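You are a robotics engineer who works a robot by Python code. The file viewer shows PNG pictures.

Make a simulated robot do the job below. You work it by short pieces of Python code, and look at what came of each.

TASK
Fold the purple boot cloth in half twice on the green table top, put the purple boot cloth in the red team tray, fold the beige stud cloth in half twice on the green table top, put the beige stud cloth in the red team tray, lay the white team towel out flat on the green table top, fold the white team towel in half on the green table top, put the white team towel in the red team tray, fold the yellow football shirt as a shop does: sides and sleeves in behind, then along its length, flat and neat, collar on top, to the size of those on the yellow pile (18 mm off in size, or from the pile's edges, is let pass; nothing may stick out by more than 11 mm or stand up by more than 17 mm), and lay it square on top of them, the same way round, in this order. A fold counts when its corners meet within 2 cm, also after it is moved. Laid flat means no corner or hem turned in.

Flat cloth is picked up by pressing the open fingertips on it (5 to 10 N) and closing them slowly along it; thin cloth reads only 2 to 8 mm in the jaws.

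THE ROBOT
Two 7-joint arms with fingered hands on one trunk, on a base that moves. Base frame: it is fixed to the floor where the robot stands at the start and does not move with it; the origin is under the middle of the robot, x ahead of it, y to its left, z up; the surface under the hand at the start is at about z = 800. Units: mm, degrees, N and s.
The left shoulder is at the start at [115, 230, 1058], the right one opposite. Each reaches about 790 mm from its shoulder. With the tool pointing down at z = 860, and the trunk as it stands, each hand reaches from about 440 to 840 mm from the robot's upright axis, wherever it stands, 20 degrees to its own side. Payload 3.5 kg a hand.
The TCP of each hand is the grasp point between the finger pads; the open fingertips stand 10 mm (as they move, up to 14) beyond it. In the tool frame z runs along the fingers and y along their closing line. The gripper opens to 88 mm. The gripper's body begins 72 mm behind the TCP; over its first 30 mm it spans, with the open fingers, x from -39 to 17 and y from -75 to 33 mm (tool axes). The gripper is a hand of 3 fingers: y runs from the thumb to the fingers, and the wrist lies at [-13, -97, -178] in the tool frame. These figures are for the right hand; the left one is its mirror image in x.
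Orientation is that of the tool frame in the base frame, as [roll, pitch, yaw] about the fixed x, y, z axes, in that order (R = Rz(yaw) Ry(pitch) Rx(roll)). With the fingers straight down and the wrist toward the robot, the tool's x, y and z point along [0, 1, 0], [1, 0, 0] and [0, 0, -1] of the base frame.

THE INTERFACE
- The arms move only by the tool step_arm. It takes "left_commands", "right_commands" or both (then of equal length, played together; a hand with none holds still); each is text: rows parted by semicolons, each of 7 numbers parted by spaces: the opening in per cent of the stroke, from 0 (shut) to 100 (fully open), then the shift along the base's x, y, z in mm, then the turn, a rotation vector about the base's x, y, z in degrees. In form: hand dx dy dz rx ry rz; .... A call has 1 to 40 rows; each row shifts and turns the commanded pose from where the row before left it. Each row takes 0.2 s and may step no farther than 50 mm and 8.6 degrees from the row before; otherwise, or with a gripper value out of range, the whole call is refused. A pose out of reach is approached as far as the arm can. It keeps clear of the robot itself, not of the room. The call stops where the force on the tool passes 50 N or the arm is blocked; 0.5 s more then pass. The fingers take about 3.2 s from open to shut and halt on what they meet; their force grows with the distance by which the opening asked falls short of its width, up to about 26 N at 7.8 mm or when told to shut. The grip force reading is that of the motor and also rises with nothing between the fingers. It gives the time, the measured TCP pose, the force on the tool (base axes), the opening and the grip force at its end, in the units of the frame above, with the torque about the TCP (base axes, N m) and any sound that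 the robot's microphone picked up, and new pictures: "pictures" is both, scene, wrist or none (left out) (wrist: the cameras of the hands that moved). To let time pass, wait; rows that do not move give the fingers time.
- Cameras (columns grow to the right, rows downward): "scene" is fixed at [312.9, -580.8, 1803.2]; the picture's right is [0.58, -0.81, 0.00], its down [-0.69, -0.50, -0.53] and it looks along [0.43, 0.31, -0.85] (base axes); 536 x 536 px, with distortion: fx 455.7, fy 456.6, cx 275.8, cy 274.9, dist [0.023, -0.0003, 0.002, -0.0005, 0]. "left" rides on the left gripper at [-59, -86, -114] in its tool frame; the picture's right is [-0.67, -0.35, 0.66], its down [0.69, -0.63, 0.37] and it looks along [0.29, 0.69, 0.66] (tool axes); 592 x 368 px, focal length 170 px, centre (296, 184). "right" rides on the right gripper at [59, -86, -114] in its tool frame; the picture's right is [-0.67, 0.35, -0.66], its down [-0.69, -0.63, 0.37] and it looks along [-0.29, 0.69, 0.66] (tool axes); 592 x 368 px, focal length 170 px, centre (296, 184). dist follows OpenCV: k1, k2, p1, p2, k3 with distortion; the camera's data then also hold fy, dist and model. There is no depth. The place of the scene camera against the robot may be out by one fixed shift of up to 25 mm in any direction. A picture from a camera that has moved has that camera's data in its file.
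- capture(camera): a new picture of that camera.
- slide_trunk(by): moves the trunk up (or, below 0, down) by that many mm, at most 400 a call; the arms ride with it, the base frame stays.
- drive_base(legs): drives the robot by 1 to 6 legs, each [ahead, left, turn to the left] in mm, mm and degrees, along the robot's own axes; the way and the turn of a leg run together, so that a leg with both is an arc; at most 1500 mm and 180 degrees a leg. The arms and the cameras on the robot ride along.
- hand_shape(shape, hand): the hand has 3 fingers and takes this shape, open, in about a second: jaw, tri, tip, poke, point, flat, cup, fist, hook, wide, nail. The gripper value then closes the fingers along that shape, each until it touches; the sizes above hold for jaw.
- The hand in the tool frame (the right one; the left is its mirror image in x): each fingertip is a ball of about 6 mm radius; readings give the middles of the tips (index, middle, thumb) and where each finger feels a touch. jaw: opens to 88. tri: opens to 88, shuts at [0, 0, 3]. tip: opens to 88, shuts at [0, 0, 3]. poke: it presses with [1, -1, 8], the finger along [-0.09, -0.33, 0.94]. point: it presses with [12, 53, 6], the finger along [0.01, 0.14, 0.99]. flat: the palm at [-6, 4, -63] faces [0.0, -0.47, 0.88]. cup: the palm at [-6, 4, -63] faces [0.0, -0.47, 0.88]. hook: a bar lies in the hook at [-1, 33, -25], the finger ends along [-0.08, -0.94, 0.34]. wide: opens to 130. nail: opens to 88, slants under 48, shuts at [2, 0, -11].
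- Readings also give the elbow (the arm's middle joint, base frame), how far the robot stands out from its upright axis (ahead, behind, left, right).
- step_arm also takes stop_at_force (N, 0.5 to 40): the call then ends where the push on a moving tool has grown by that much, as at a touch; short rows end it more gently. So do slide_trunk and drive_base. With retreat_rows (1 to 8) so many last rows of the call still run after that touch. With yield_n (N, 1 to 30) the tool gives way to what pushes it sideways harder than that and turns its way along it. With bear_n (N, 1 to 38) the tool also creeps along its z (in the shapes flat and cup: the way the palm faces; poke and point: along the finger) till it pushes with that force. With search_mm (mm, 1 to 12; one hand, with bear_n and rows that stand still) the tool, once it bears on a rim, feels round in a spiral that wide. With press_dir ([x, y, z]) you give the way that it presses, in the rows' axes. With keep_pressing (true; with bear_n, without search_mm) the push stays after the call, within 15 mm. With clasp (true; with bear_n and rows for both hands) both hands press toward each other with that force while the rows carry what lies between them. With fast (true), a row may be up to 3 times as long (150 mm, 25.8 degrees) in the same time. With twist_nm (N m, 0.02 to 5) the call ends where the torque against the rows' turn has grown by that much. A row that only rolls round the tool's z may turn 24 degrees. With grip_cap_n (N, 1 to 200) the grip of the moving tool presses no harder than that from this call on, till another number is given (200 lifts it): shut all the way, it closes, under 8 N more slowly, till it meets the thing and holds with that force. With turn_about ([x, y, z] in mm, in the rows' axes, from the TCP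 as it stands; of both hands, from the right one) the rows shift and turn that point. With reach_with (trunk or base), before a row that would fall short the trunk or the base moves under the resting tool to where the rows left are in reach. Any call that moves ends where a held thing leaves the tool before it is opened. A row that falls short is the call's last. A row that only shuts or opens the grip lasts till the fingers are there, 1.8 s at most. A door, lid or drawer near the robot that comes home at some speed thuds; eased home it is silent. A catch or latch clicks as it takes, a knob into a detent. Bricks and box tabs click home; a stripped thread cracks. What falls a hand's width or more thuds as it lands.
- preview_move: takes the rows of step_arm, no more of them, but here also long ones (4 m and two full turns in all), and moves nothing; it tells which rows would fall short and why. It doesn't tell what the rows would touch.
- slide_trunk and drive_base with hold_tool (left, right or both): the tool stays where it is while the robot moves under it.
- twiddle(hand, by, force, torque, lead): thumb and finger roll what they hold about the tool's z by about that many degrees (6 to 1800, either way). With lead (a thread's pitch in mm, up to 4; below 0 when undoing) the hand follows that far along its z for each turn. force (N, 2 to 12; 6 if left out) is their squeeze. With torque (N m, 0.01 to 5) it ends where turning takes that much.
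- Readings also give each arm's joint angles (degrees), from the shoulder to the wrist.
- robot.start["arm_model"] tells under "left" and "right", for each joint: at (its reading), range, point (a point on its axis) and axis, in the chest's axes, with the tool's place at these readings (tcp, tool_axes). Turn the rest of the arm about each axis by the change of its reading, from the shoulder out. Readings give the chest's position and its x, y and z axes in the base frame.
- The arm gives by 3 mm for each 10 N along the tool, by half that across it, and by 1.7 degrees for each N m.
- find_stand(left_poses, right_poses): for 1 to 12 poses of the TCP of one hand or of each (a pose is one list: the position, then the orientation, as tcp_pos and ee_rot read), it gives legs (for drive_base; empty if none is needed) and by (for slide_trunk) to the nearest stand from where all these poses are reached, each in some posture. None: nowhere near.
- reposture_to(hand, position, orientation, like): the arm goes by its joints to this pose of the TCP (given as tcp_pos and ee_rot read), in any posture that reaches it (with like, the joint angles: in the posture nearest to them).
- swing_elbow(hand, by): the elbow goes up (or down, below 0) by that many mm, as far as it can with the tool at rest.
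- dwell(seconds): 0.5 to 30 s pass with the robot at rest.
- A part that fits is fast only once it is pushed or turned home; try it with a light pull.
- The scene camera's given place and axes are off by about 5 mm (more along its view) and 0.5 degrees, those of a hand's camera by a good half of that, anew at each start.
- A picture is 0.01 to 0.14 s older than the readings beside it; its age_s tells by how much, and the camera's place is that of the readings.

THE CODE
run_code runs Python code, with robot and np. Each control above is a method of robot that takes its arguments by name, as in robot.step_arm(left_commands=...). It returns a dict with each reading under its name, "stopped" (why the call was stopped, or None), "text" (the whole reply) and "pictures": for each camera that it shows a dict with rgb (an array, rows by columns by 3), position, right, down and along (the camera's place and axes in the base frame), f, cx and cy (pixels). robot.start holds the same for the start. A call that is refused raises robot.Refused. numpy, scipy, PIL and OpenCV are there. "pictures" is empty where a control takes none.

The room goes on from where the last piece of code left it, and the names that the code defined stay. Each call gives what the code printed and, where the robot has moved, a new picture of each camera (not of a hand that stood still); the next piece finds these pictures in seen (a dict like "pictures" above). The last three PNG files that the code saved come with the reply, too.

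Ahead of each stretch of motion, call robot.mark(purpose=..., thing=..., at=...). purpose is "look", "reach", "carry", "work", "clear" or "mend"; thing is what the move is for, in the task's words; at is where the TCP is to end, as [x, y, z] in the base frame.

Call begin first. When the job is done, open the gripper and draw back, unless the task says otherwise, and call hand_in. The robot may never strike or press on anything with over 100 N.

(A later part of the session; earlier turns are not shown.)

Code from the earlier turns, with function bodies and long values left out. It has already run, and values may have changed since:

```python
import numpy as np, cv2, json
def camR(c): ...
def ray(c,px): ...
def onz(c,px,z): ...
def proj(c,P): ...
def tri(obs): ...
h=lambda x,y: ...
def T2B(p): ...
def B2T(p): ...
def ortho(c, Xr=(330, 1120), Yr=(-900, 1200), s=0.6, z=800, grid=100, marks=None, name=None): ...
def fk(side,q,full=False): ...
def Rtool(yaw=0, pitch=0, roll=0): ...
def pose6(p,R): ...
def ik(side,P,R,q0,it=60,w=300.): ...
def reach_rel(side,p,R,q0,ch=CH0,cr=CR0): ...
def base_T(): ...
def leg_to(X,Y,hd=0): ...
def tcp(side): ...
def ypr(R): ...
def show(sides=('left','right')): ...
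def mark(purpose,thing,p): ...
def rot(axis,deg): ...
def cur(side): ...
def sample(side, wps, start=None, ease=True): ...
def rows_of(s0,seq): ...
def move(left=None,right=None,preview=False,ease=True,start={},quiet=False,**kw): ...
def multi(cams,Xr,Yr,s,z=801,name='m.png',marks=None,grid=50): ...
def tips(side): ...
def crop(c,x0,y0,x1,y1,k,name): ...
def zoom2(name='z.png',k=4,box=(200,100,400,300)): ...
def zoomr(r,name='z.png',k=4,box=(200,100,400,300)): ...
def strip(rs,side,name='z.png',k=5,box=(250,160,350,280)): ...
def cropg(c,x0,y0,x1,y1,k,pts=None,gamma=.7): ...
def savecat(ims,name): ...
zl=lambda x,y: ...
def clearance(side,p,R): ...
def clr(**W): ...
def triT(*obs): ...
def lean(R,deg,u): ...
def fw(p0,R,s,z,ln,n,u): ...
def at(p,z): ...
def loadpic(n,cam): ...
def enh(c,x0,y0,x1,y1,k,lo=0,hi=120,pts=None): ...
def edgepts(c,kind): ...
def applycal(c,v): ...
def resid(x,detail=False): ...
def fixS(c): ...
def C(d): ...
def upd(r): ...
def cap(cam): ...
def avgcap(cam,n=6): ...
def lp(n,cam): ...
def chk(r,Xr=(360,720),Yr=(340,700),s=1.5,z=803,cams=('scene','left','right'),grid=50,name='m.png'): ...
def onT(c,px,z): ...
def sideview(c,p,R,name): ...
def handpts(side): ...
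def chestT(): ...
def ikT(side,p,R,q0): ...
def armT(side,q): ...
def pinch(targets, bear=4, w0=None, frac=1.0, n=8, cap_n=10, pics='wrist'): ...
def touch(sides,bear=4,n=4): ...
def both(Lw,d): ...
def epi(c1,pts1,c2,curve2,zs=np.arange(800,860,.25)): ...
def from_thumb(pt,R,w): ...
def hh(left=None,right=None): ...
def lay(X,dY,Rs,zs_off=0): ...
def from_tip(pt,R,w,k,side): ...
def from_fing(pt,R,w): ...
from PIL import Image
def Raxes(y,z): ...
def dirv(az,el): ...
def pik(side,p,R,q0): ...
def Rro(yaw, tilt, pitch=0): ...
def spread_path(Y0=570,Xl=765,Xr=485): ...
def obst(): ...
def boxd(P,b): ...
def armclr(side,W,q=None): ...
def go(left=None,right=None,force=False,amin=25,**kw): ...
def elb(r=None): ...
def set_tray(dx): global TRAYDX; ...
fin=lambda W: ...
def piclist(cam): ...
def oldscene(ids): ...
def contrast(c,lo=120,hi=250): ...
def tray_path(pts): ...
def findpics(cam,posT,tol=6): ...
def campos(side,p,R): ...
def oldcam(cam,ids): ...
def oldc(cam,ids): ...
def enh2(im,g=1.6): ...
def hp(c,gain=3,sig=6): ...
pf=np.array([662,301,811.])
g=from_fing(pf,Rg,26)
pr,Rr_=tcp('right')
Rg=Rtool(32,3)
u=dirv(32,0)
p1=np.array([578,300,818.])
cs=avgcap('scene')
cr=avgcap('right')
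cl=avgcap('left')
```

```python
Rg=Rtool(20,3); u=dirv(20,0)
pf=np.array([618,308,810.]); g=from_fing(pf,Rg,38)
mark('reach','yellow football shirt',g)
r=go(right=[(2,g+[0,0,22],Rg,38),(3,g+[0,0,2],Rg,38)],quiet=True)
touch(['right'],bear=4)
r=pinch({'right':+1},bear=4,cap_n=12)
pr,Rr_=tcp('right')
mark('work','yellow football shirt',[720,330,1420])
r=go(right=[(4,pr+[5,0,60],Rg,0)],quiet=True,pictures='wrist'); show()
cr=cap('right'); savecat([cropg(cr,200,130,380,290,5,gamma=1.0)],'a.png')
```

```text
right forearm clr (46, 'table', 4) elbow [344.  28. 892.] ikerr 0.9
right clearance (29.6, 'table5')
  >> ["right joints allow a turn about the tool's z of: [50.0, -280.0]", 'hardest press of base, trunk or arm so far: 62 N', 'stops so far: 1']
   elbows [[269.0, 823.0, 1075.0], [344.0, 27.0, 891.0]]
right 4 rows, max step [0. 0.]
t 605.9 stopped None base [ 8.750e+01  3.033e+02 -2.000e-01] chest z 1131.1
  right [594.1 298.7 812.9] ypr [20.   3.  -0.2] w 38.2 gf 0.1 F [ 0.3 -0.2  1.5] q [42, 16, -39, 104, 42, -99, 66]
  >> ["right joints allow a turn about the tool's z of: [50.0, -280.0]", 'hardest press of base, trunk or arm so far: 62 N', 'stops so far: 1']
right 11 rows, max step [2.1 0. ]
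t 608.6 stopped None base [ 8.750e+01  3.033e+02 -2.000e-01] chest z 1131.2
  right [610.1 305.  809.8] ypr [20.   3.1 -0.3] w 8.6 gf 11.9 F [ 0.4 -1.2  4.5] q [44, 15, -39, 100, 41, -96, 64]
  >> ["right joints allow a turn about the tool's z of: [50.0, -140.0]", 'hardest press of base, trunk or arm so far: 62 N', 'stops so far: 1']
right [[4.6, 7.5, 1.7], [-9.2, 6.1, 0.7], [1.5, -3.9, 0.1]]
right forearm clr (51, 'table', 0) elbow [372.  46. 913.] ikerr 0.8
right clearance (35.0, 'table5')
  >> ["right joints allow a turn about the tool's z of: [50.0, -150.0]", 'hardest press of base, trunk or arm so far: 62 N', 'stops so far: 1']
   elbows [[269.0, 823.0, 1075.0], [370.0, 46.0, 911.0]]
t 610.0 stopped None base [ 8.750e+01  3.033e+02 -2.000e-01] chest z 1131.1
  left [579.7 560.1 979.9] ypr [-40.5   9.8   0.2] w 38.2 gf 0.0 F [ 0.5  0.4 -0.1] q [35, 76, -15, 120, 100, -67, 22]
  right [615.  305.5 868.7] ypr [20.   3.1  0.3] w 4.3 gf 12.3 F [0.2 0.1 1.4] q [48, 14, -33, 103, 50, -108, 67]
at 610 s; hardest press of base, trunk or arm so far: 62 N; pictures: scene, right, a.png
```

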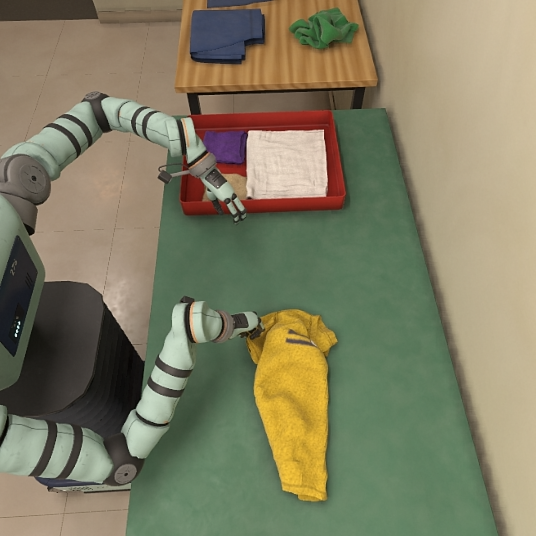

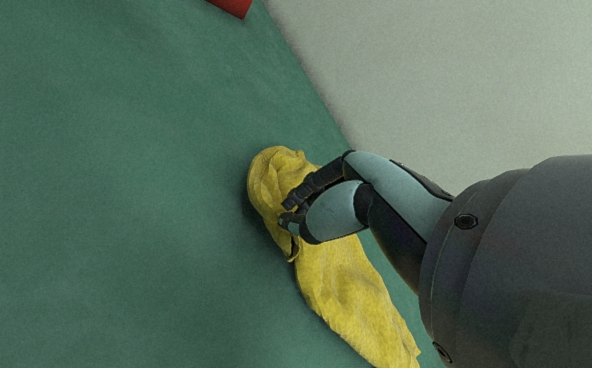

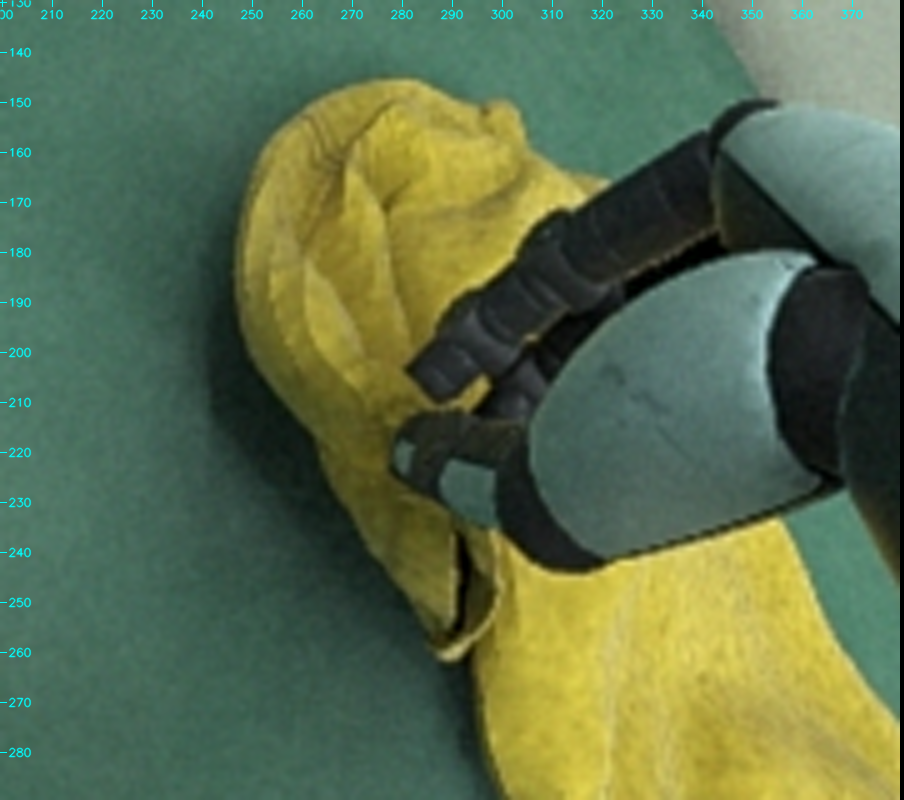

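```python
WR=[(5,np.array([660,305,1000.]),Rtool(24,8),0),(7,np.array([705,300,1230.]),Rtool(28,20),0),(7,np.array([715,300,1440.]),Rtool(30,32),0)]
WL=[(19,np.array([560,570,1040.]),Rtool(-50,30),40)]
r=go(left=WL,right=WR,pictures='both'); show()
cs=cap('scene'); cr=cap('right'); cl=cap('left')
savecat([cropg(cs,230,110,390,380,4,gamma=1.0)],'a.png')
Image.fromarray(cl['rgb']).resize((1184,736),Image.LANCZOS).save('l.png')
```

```text
left forearm clr (202, 'tray', 1) elbow [ 222.  829. 1034.] ikerr 0.2
right forearm clr (65, 'table', 0) elbow [ 429.  118. 1302.] ikerr 0.7
left clearance (188.5, 'trayR4')
right clearance (94.1, 'table5')
left 19 rows, max step [5.  1.2]
right 19 rows, max step [39.8  1.8]
t 615.0 stopped None base [ 8.750e+01  3.033e+02 -2.000e-01] chest z 1131.1
  left [ 560.6  569.7 1040.2] ypr [-49.7  30.5  -0.2] w 38.2 gf 0.0 F [-1.6  0.1  0.4] q [17, 71, 10, 120, 118, -57, -6]
  right [ 714.6  299.5 1439.9] ypr [29.9 31.7  0. ] w 4.3 gf 12.4 F [-0.2  0.1 -0.4] q [125, 21, -7, 42, 69, -98, 35]
  >> ["left joints allow a turn about the tool's z of: [80.0, -110.0]", "right joints allow a turn about the tool's z of: [50.0, -20.0]", 'hardest press of base, trunk or arm so far: 62 N', 'stops so far: 1']
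   elbows [[217.0, 828.0, 1036.0], [427.0, 115.0, 1304.0]]
t 615.0 stopped None base [ 8.750e+01  3.033e+02 -2.000e-01] chest z 1131.1
  left [ 560.6  569.7 1040.2] ypr [-49.7  30.5  -0.2] w 38.2 gf 0.0 F [-1.6  0.1  0.4] q [17, 71, 10, 120, 118, -57, -6]
  right [ 714.6  299.5 1439.9] ypr [29.9 31.7  0. ] w 4.3 gf 12.4 F [-0.2  0.1 -0.4] q [125, 21, -7, 42, 69, -98, 35]
at 616 s; hardest press of base, trunk or arm so far: 62 N; pictures: scene, right, left, a.png, l.png
```

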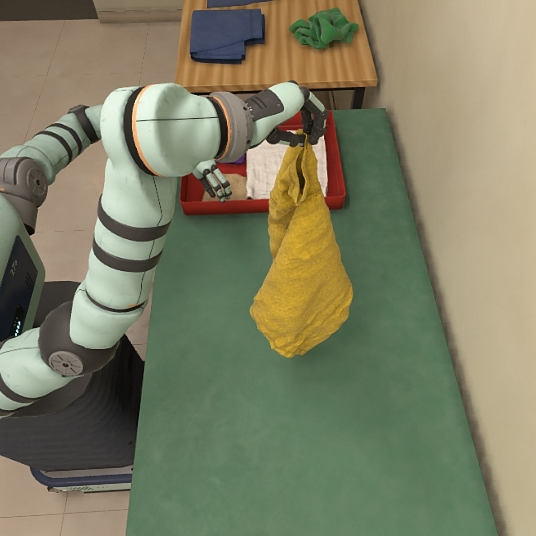

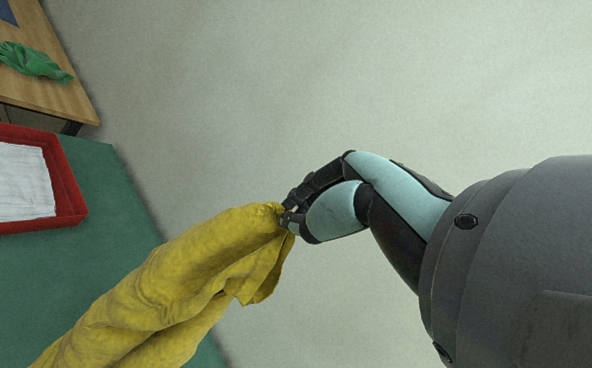

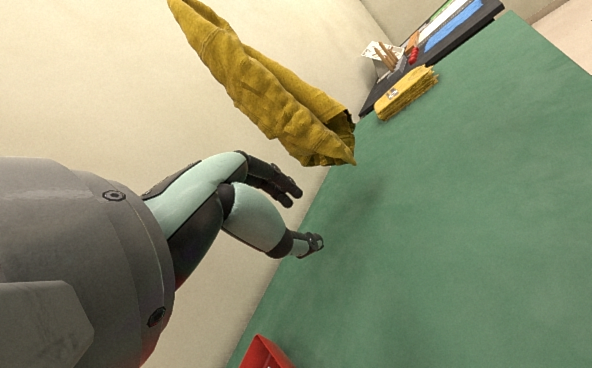

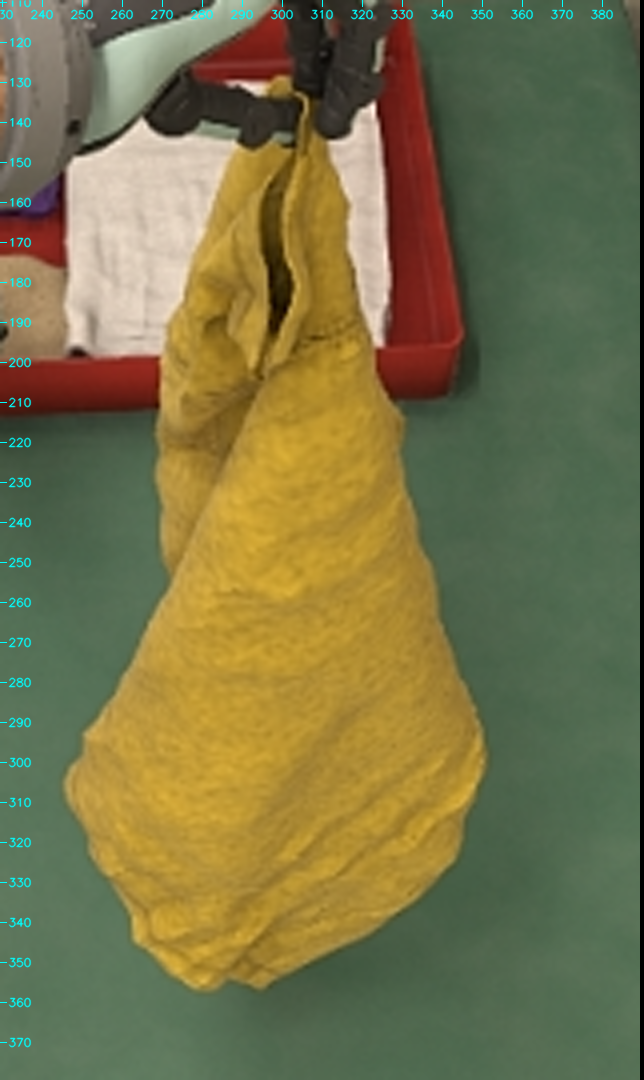

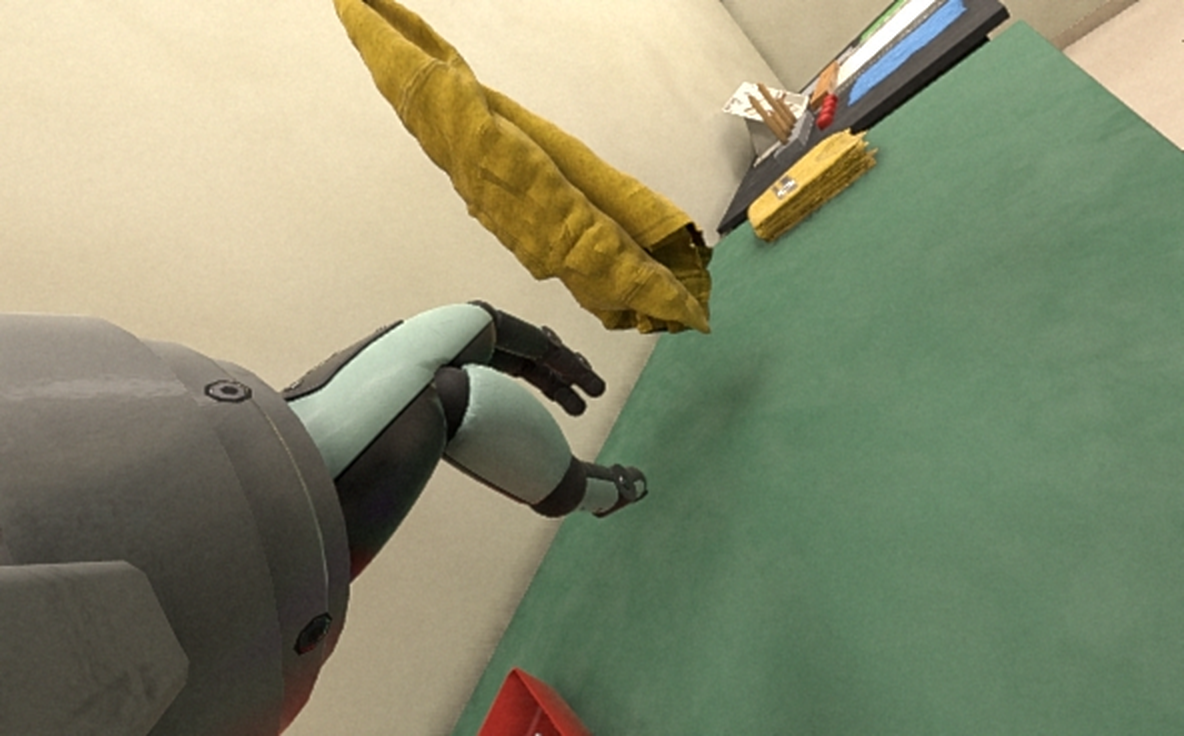

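```python
cs=avgcap('scene'); cr=avgcap('right'); cl=avgcap('left')
savecat([cropg(cl,160,0,370,180,7,gamma=0.8)],'a.png')
savecat([cropg(cs,235,120,365,370,4,gamma=0.9),cropg(cr,20,180,310,368,4,gamma=0.9)],'b.png')
```

```text
at 617 s; hardest press of base, trunk or arm so far: 62 N; pictures: a.png, b.png
```

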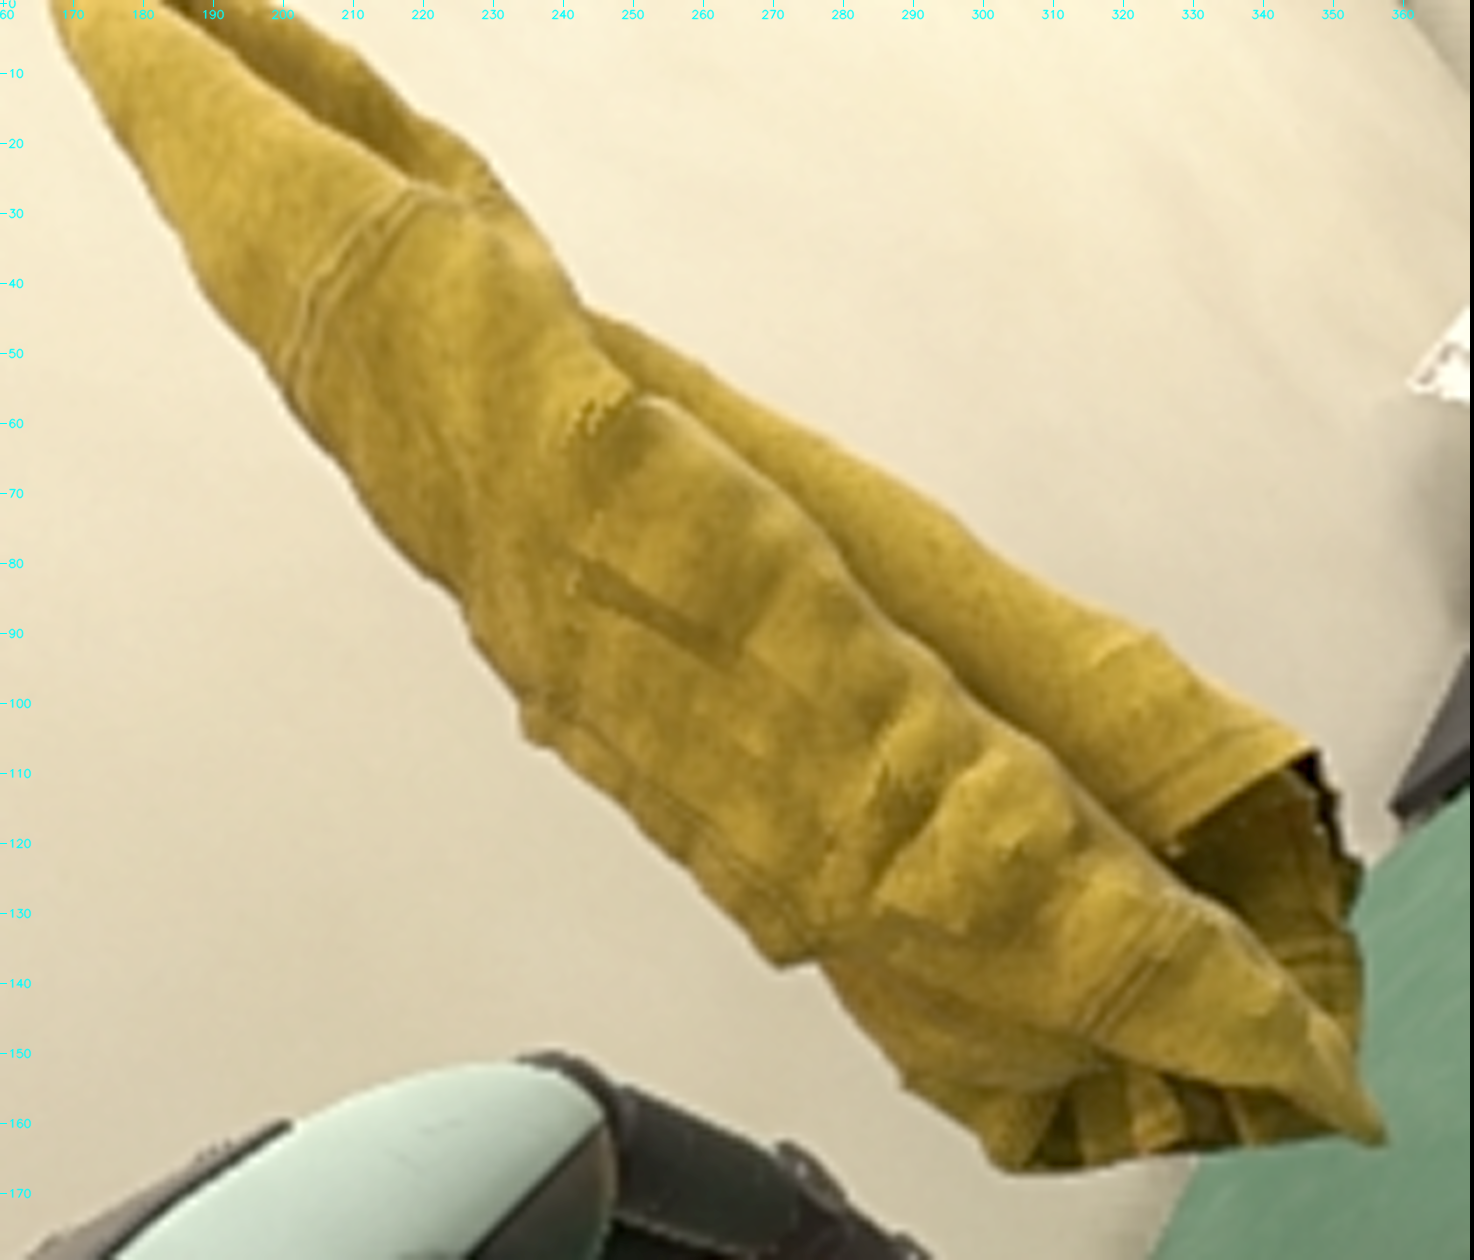

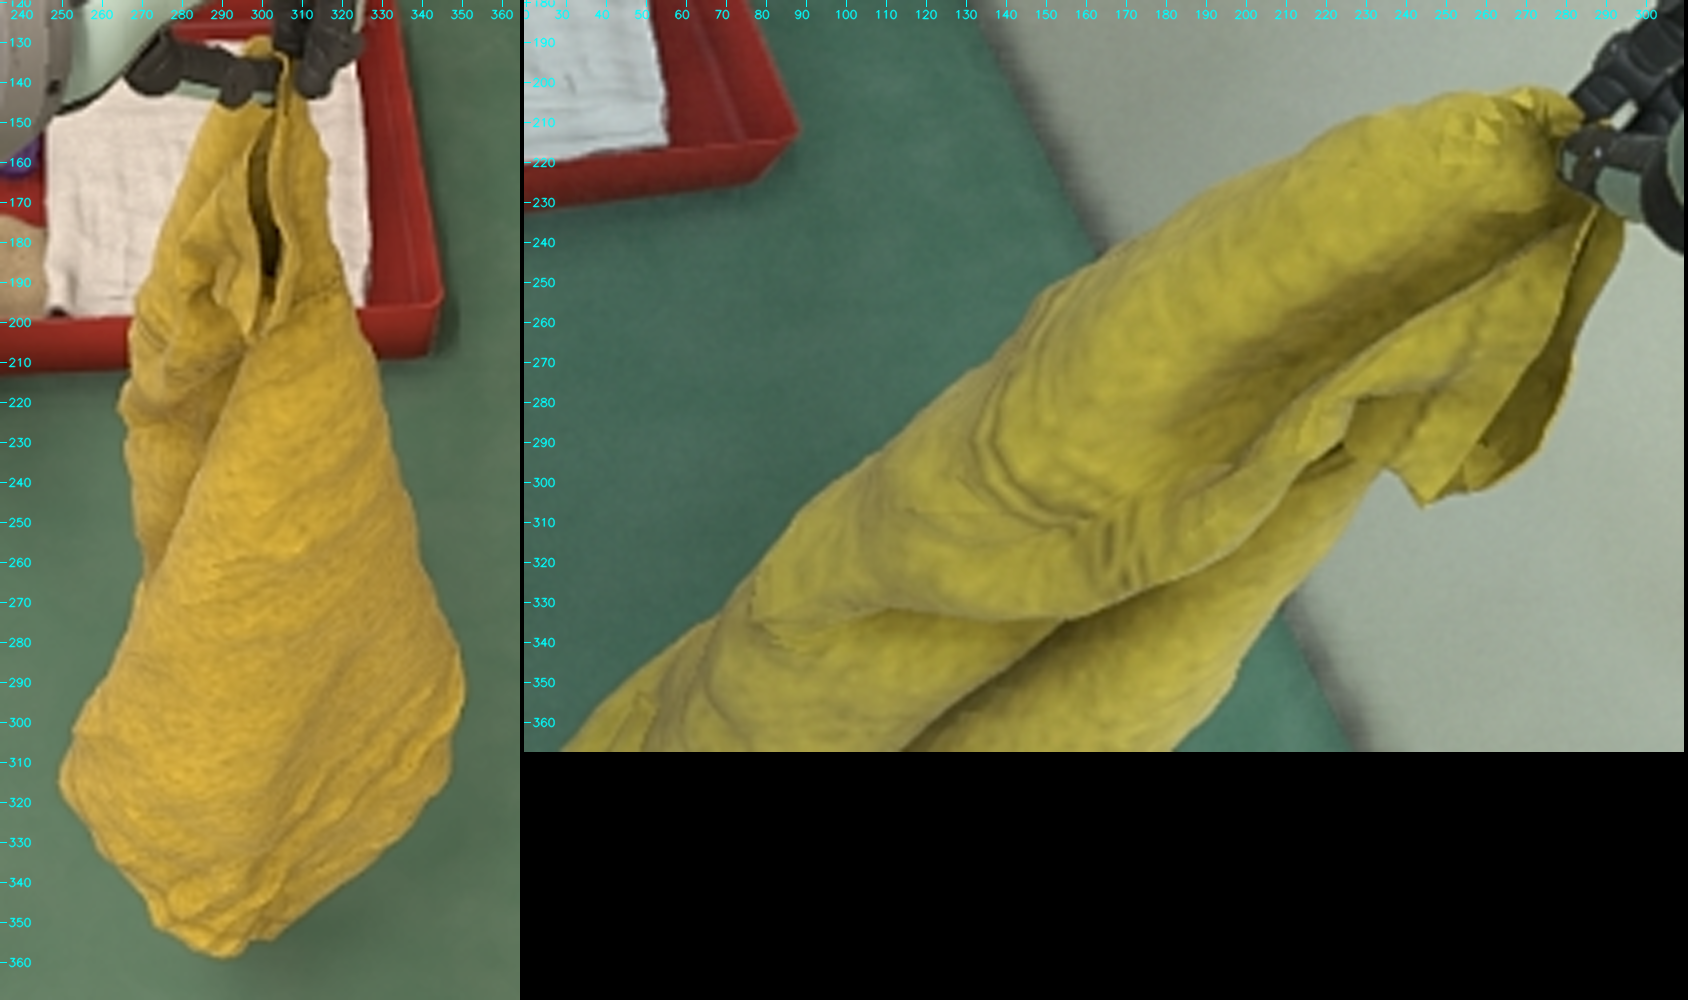

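```python
for z in (880,900,920,940,960): print(z,onT(cl,(357,162),z),onT(cl,(303,166),z),onT(cl,(347,107),z),onT(cs,(290,358),z))
print(triT((cl,(347,107)),(cs,(250,315))))
```

```text
880 [[748.8 217.9 880. ]] [[1319.2  -91.6  880. ]] [[1171. -731.  880.]] [[707.5 238.9 880. ]]
900 [[718.9 256.9 900. ]] [[1235.6  -23.5  900. ]] [[1101.4 -602.8  900. ]] [[706.4 231.2 900. ]]
920 [[689.  295.9 920. ]] [[1152.1   44.6  920. ]] [[1031.8 -474.5  920. ]] [[705.4 223.5 920. ]]
940 [[659.1 334.9 940. ]] [[1068.6  112.7  940. ]] [[ 962.2 -346.3  940. ]] [[704.4 215.7 940. ]]
960 [[629.2 373.9 960. ]] [[985.1 180.8 960. ]] [[ 892.6 -218.1  960. ]] [[703.3 208.  960. ]]
([628.5, 268.8, 1036.0], [[-0.1, 0.1], [-0.1, 0.1]])
at 617 s; hardest press of base, trunk or arm so far: 62 N; pictures: none, as the robot has not moved
```

```python
WR=[(5,np.array([715,385,1400.]),Rtool(32,32),0),(4,np.array([715,375,1325.]),Rtool(32,30),0),(4,np.array([715,300,1245.]),Rtool(34,26),0),(6,np.array([715,150,1120.]),Rtool(40,20),0)]
WL=[(9,np.array([560,590,1030.]),Rtool(-48,22),40),(10,np.array([630,500,940.]),Rtool(-45,10),40)]
print(hh(WL,WR))
r=go(left=WL,right=WR,pictures='both'); show()
cs=avgcap('scene'); cr=avgcap('right'); cl=avgcap('left')
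savecat([cropg(cs,230,260,380,430,5,gamma=1.0),cropg(cl,280,40,480,250,4,gamma=0.9)],'a.png')
```

```text
hand-hand (306.2, 13)
306.2
left forearm clr (148, 'tray', 18) elbow [ 335.  777. 1031.] ikerr 0.9
right forearm clr (183, 'table', 18) elbow [ 436.  -23. 1032.] ikerr 0.9
left clearance (159.5, 'table5')
right clearance (334.8, 'table4')
left 19 rows, max step [21.3  1.2]
right 19 rows, max step [42.9  1.4]
t 621.8 stopped None base [ 8.750e+01  3.033e+02 -2.000e-01] chest z 1130.9
  left [629.6 500.1 940.2] ypr [-45.   10.    0.2] w 38.2 gf 0.0 F [-0.1 -1.1  1.7] q [47, 62, -28, 110, 92, -68, 20]
  right [ 715.3  150.3 1119.5] ypr [40.1 20.3  0.1] w 4.3 gf 11.8 F [-0.8  0.3  0.6] q [68, 31, 1, 91, 88, -108, 28]
  >> ["left joints allow a turn about the tool's z of: [110.0, -100.0]", "right joints allow a turn about the tool's z of: [80.0, -90.0]", 'hardest press of base, trunk or arm so far: 62 N', 'stops so far: 1']
   elbows [[331.0, 777.0, 1034.0], [436.0, -25.0, 1031.0]]
t 621.8 stopped None base [ 8.750e+01  3.033e+02 -2.000e-01] chest z 1130.9
  left [629.6 500.1 940.2] ypr [-45.   10.    0.2] w 38.2 gf 0.0 F [-0.1 -1.1  1.7] q [47, 62, -28, 110, 92, -68, 20]
  right [ 715.3  150.3 1119.5] ypr [40.1 20.3  0.1] w 4.3 gf 11.8 F [-0.8  0.3  0.6] q [68, 31, 1, 91, 88, -108, 28]
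at 628 s; hardest press of base, trunk or arm so far: 62 N; pictures: scene, right, left, a.png
```

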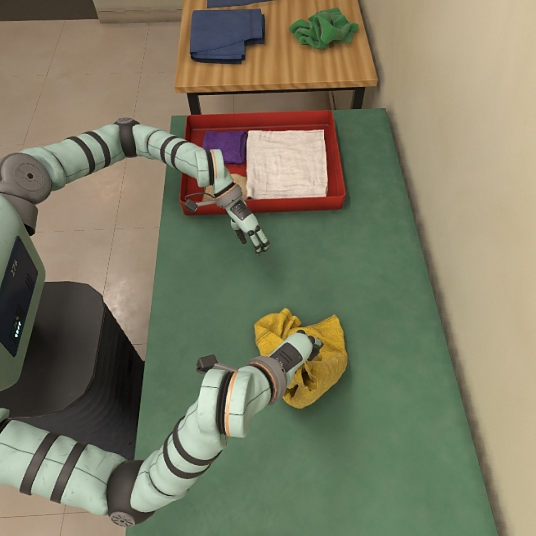

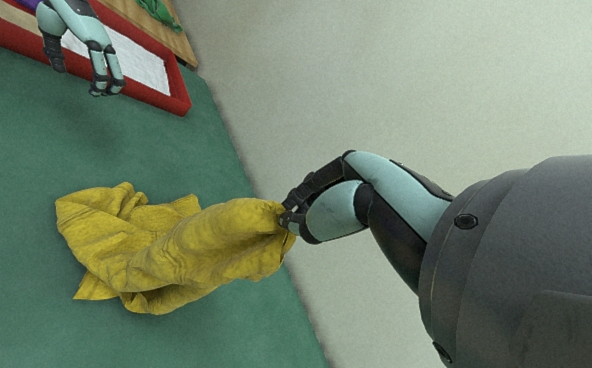

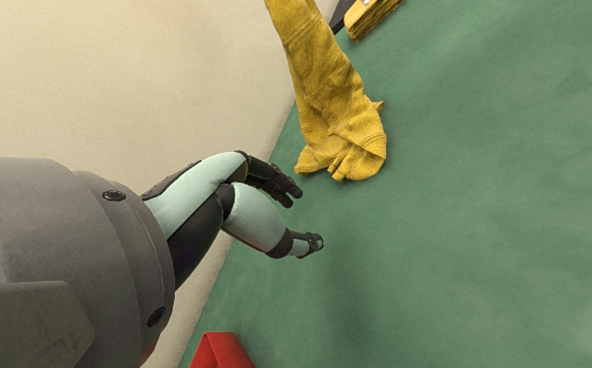

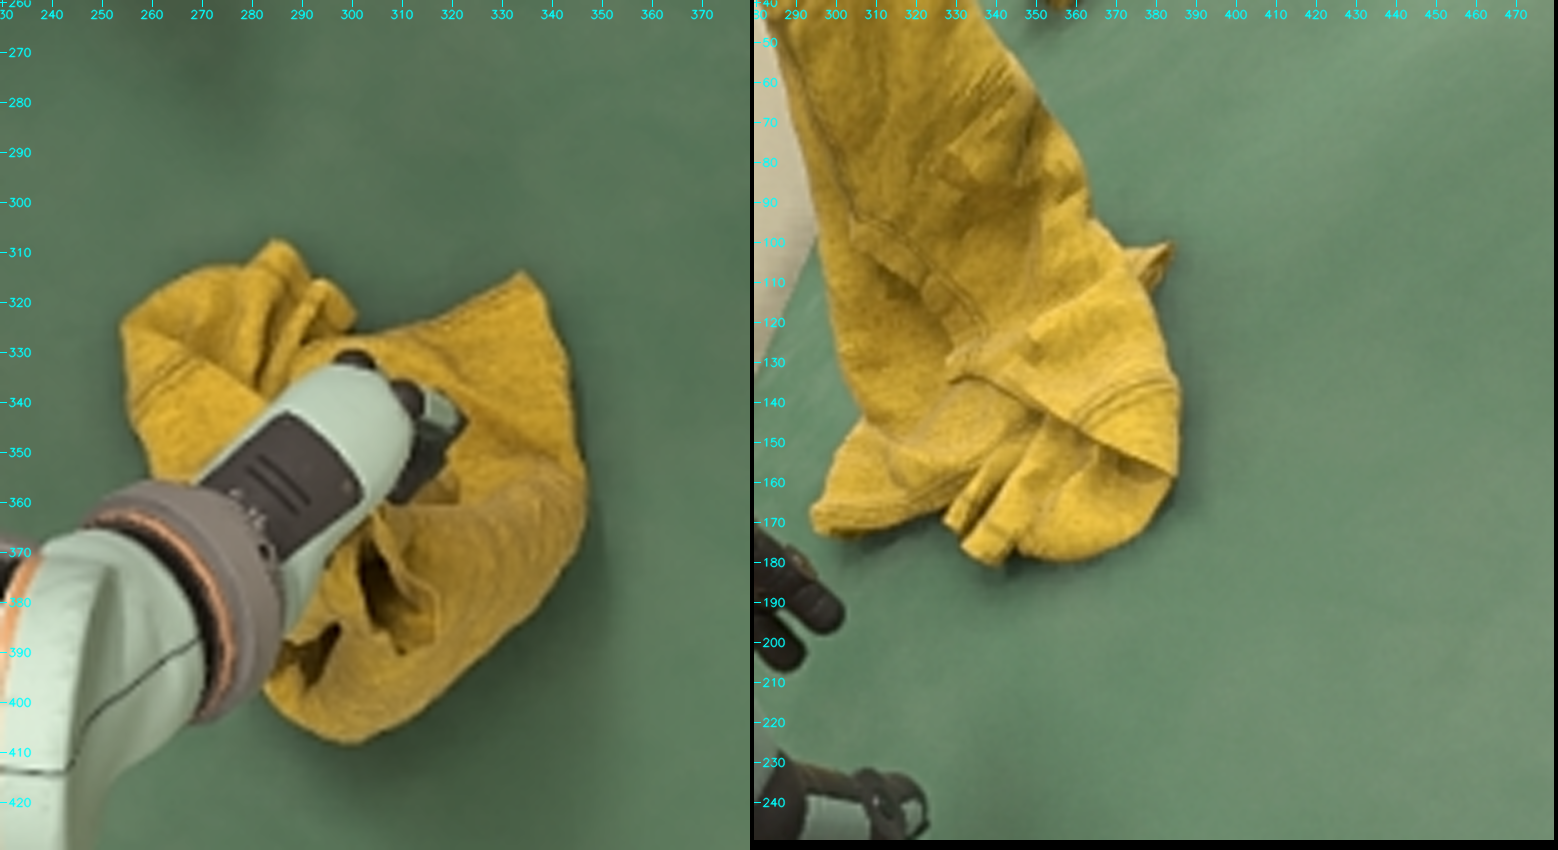

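```python
print(triT((cs,(285,307.5)),(cl,(337,180))), triT((cs,(294,315.5)),(cl,(329,170))), triT((cs,(254,325)),(cl,(385,158))), triT((cs,(334,314)),(cl,(294,168))))
multi([cs,cl,cr],(600,790),(290,440),3.0,z=815)
savecat([cropg(cl,315,135,395,190,12,gamma=0.9),cropg(cr,50,170,160,240,8,gamma=0.9)],'a.png')
```

```text
([705.4, 391.5, 820.5], [[-0.6, 0.6], [-1.1, 0.5]]) ([726.8, 367.7, 824.2], [[-0.2, 0.2], [-0.4, 0.2]]) ([628.4, 354.4, 809.6], [[-0.4, 0.2], [-0.6, 0.3]]) ([820.7, 356.8, 843.5], [[-0.3, 0.4], [-0.5, 0.2]])
at 628 s; hardest press of base, trunk or arm so far: 62 N; pictures: m.png, a.png
```

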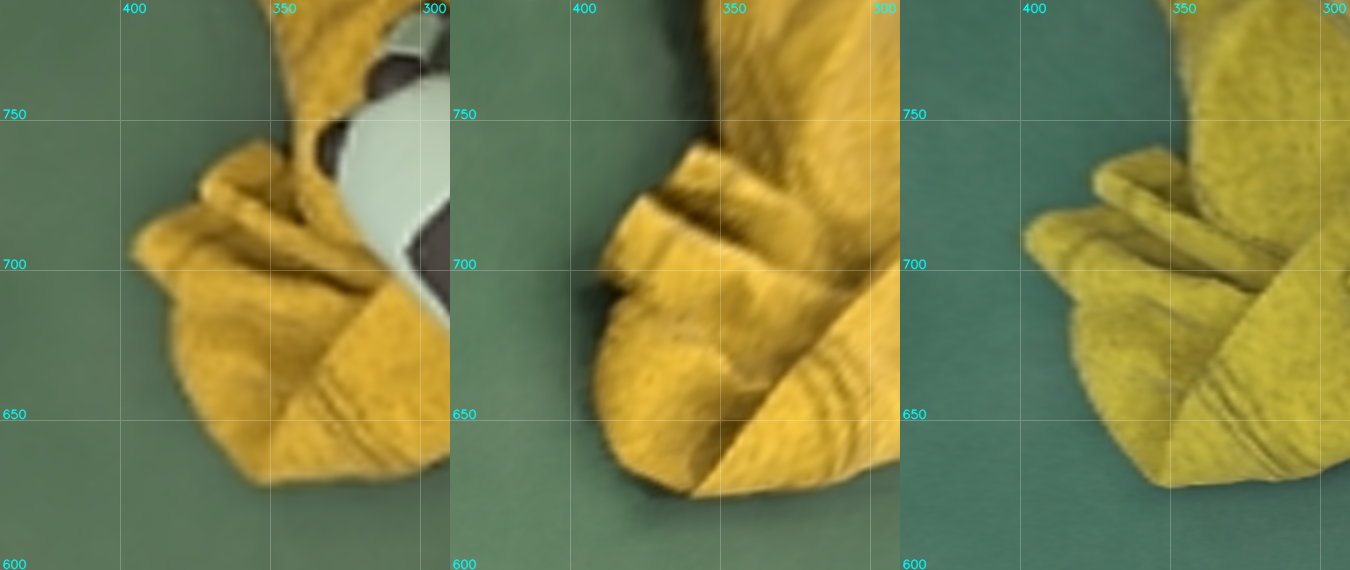

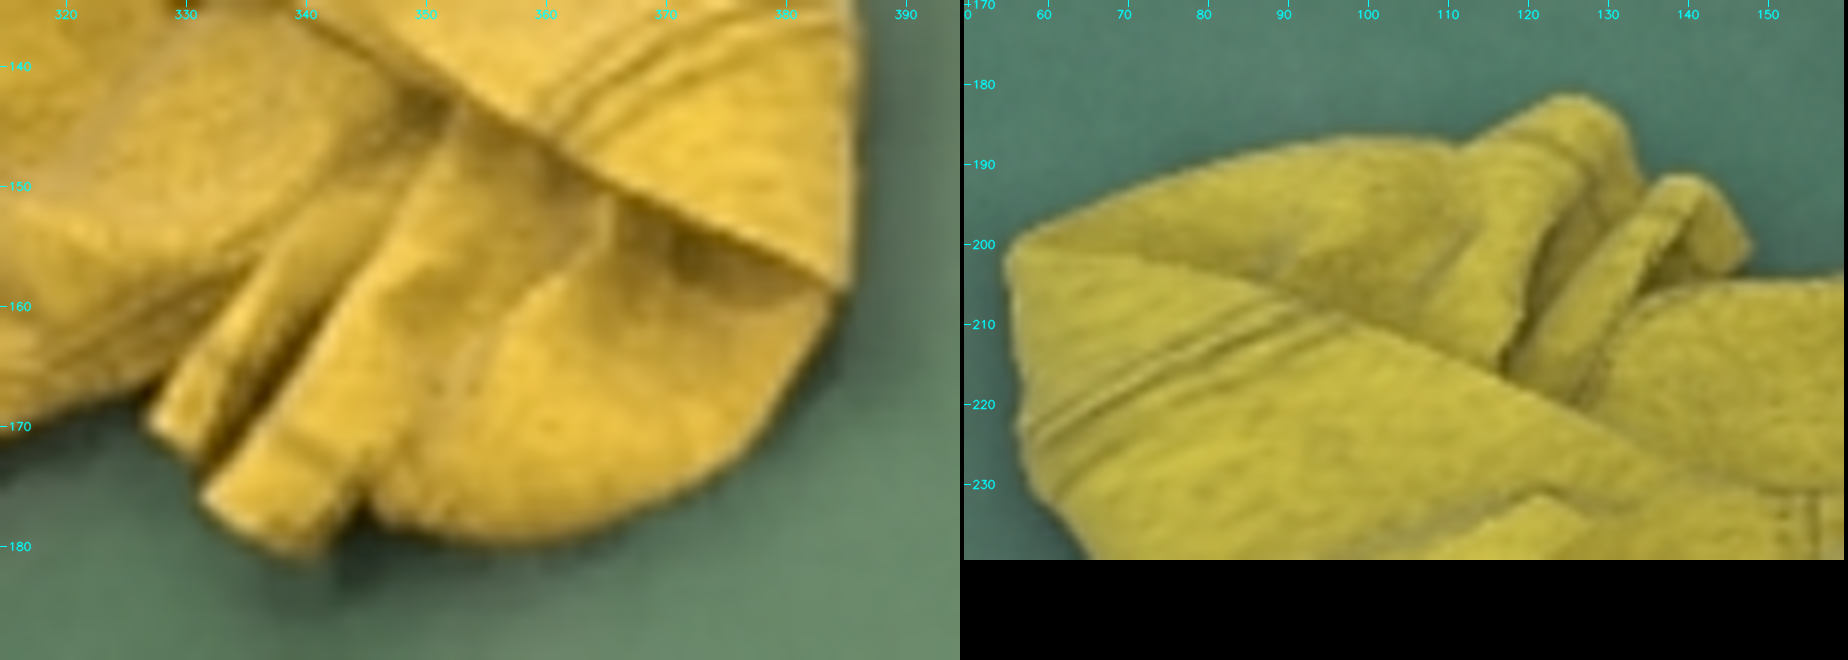

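```python
Rg=Rtool(-36,5); u=dirv(-36,0)
pf=np.array([716,364,813.]); g=from_fing(pf,Rg,34)
mark('reach','yellow football shirt',g)
r=go(left=[(7,g+[0,0,35],Rg,34),(4,g,Rg,34)],quiet=True)
r=go(left=[(7,g+13*u,Rg,(28,0)),(2,g+13*u,Rg,0)],quiet=True,grip_cap_n=12)
pl,Rl=tcp('left')
mark('work','yellow football shirt',[700,560,1250])
r=go(left=[(4,pl+[-10,15,60],Rg,0)],quiet=True,pictures='both'); show()
cl=cap('left'); savecat([cropg(cl,220,120,420,290,5,gamma=1.0)],'a.png')
```

```text
left forearm clr (85, 'tray', 10) elbow [402. 647. 969.] ikerr 0.6
left clearance (31.0, 'table5')
  >> ["left joints allow a turn about the tool's z of: [70.0, -130.0]", 'hardest press of base, trunk or arm so far: 62 N', 'stops so far: 1']
   elbows [[400.0, 649.0, 972.0], [436.0, -25.0, 1031.0]]
left forearm clr (86, 'tray', 0) elbow [409. 637. 973.] ikerr 0.8
left clearance (31.0, 'table5')
  >> ["left joints allow a turn about the tool's z of: [70.0, -120.0]", 'hardest press of base, trunk or arm so far: 62 N', 'stops so far: 1']
   elbows [[406.0, 638.0, 975.0], [436.0, -25.0, 1031.0]]
left forearm clr (93, 'tray', 0) elbow [413. 661. 998.] ikerr 0.7
left clearance (40.1, 'table5')
  >> ["left joints allow a turn about the tool's z of: [80.0, -130.0]", 'hardest press of base, trunk or arm so far: 62 N', 'stops so far: 1']
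   elbows [[411.0, 662.0, 999.0], [436.0, -25.0, 1031.0]]
t 636.2 stopped None base [ 8.750e+01  3.033e+02 -2.000e-01] chest z 1130.9
  left [697.9 385.3 873.9] ypr [-35.8   5.   -0.2] w 4.3 gf 12.4 F [ 0.5 -0.4  0.2] q [60, 38, -42, 89, 70, -72, 36]
  right [ 715.8  149.2 1119.5] ypr [40.1 20.4  0.2] w 4.3 gf 11.9 F [-0.7  0.8  0.3] q [68, 31, 1, 91, 89, -108, 28]
at 637 s; hardest press of base, trunk or arm so far: 62 N; pictures: scene, left, a.png
```

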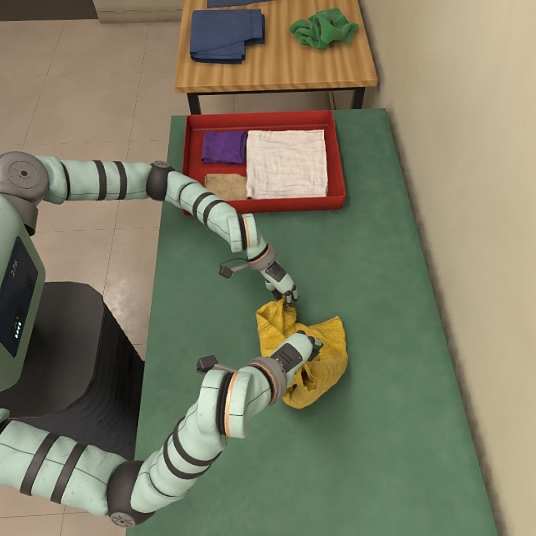

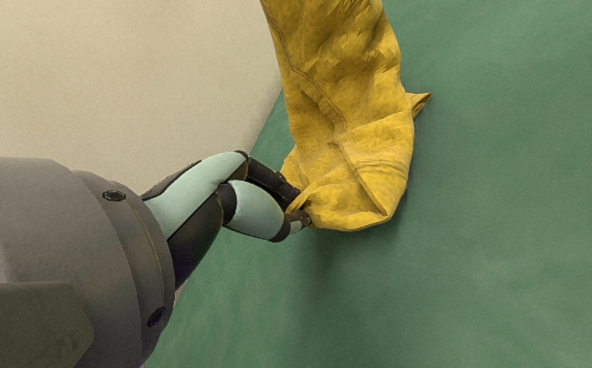

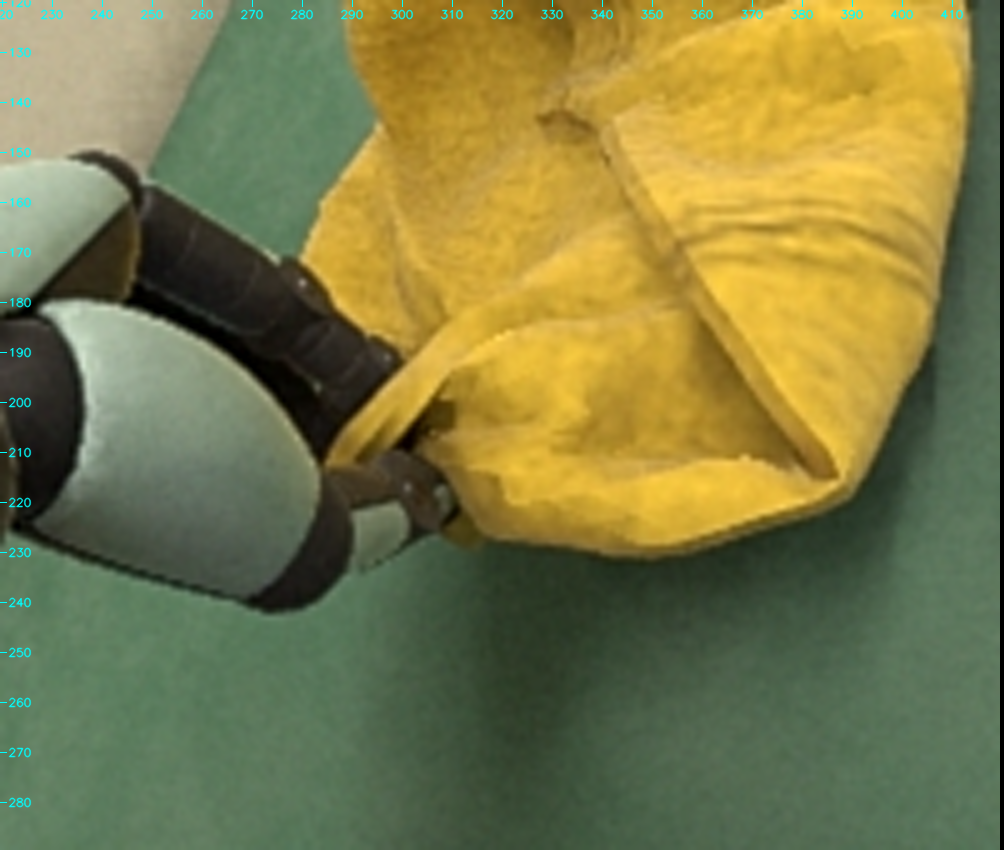

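```python
WL=[(5,np.array([670,470,1000.]),Rtool(-42,10),0),(6,np.array([630,520,1190.]),Rtool(-48,20),0),(6,np.array([610,535,1340.]),Rtool(-50,28),0)]
WR=[(5,np.array([680,130,1180.]),Rtool(42,22),0),(6,np.array([635,95,1270.]),Rtool(42,25),0),(6,np.array([610,75,1340.]),Rtool(42,28),0)]
mark('work','yellow football shirt',WR[-1][1])
r=go(left=WL,right=WR,pictures='both'); show()
cs=cap('scene'); cr=cap('right'); cl=cap('left')
Image.fromarray(cl['rgb']).resize((1184,736),Image.LANCZOS).save('l.png')
Image.fromarray(cr['rgb']).resize((1184,736),Image.LANCZOS).save('r.png')
```

```text
left forearm clr (102, 'tray', 0) elbow [ 371.  757. 1215.] ikerr 0.6
right forearm clr (182, 'table', 0) elbow [ 421.  -95. 1177.] ikerr 0.5
left clearance (99.9, 'table5')
right clearance (337.9, 'table4')
left 17 rows, max step [40.7  1.9]
right 17 rows, max step [19.3  0.5]
t 640.4 stopped None base [ 8.750e+01  3.033e+02 -2.000e-01] chest z 1131.2
  left [ 610.2  535.2 1340. ] ypr [-50.   28.2   0.1] w 3.5 gf 12.2 F [-0.8  0.1  0.9] q [93, 72, -19, 84, 134, -96, 24]
  right [ 609.9   75.2 1339.9] ypr [42.1 27.7  0.1] w 4.3 gf 12.4 F [-1.   0.9 -0.5] q [89, 55, 3, 88, 122, -122, 46]
  >> ["left joints allow a turn about the tool's z of: [40.0, -130.0]", "right joints allow a turn about the tool's z of: [130.0, -50.0]", 'hardest press of base, trunk or arm so far: 62 N', 'stops so far: 1']
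   elbows [[367.0, 757.0, 1217.0], [418.0, -98.0, 1181.0]]
t 640.4 stopped None base [ 8.750e+01  3.033e+02 -2.000e-01] chest z 1131.2
  left [ 610.2  535.2 1340. ] ypr [-50.   28.2   0.1] w 3.5 gf 12.2 F [-0.8  0.1  0.9] q [93, 72, -19, 84, 134, -96, 24]
  right [ 609.9   75.2 1339.9] ypr [42.1 27.7  0.1] w 4.3 gf 12.4 F [-1.   0.9 -0.5] q [89, 55, 3, 88, 122, -122, 46]
at 642 s; hardest press of base, trunk or arm so far: 62 N; pictures: scene, right, left, l.png, r.png
```

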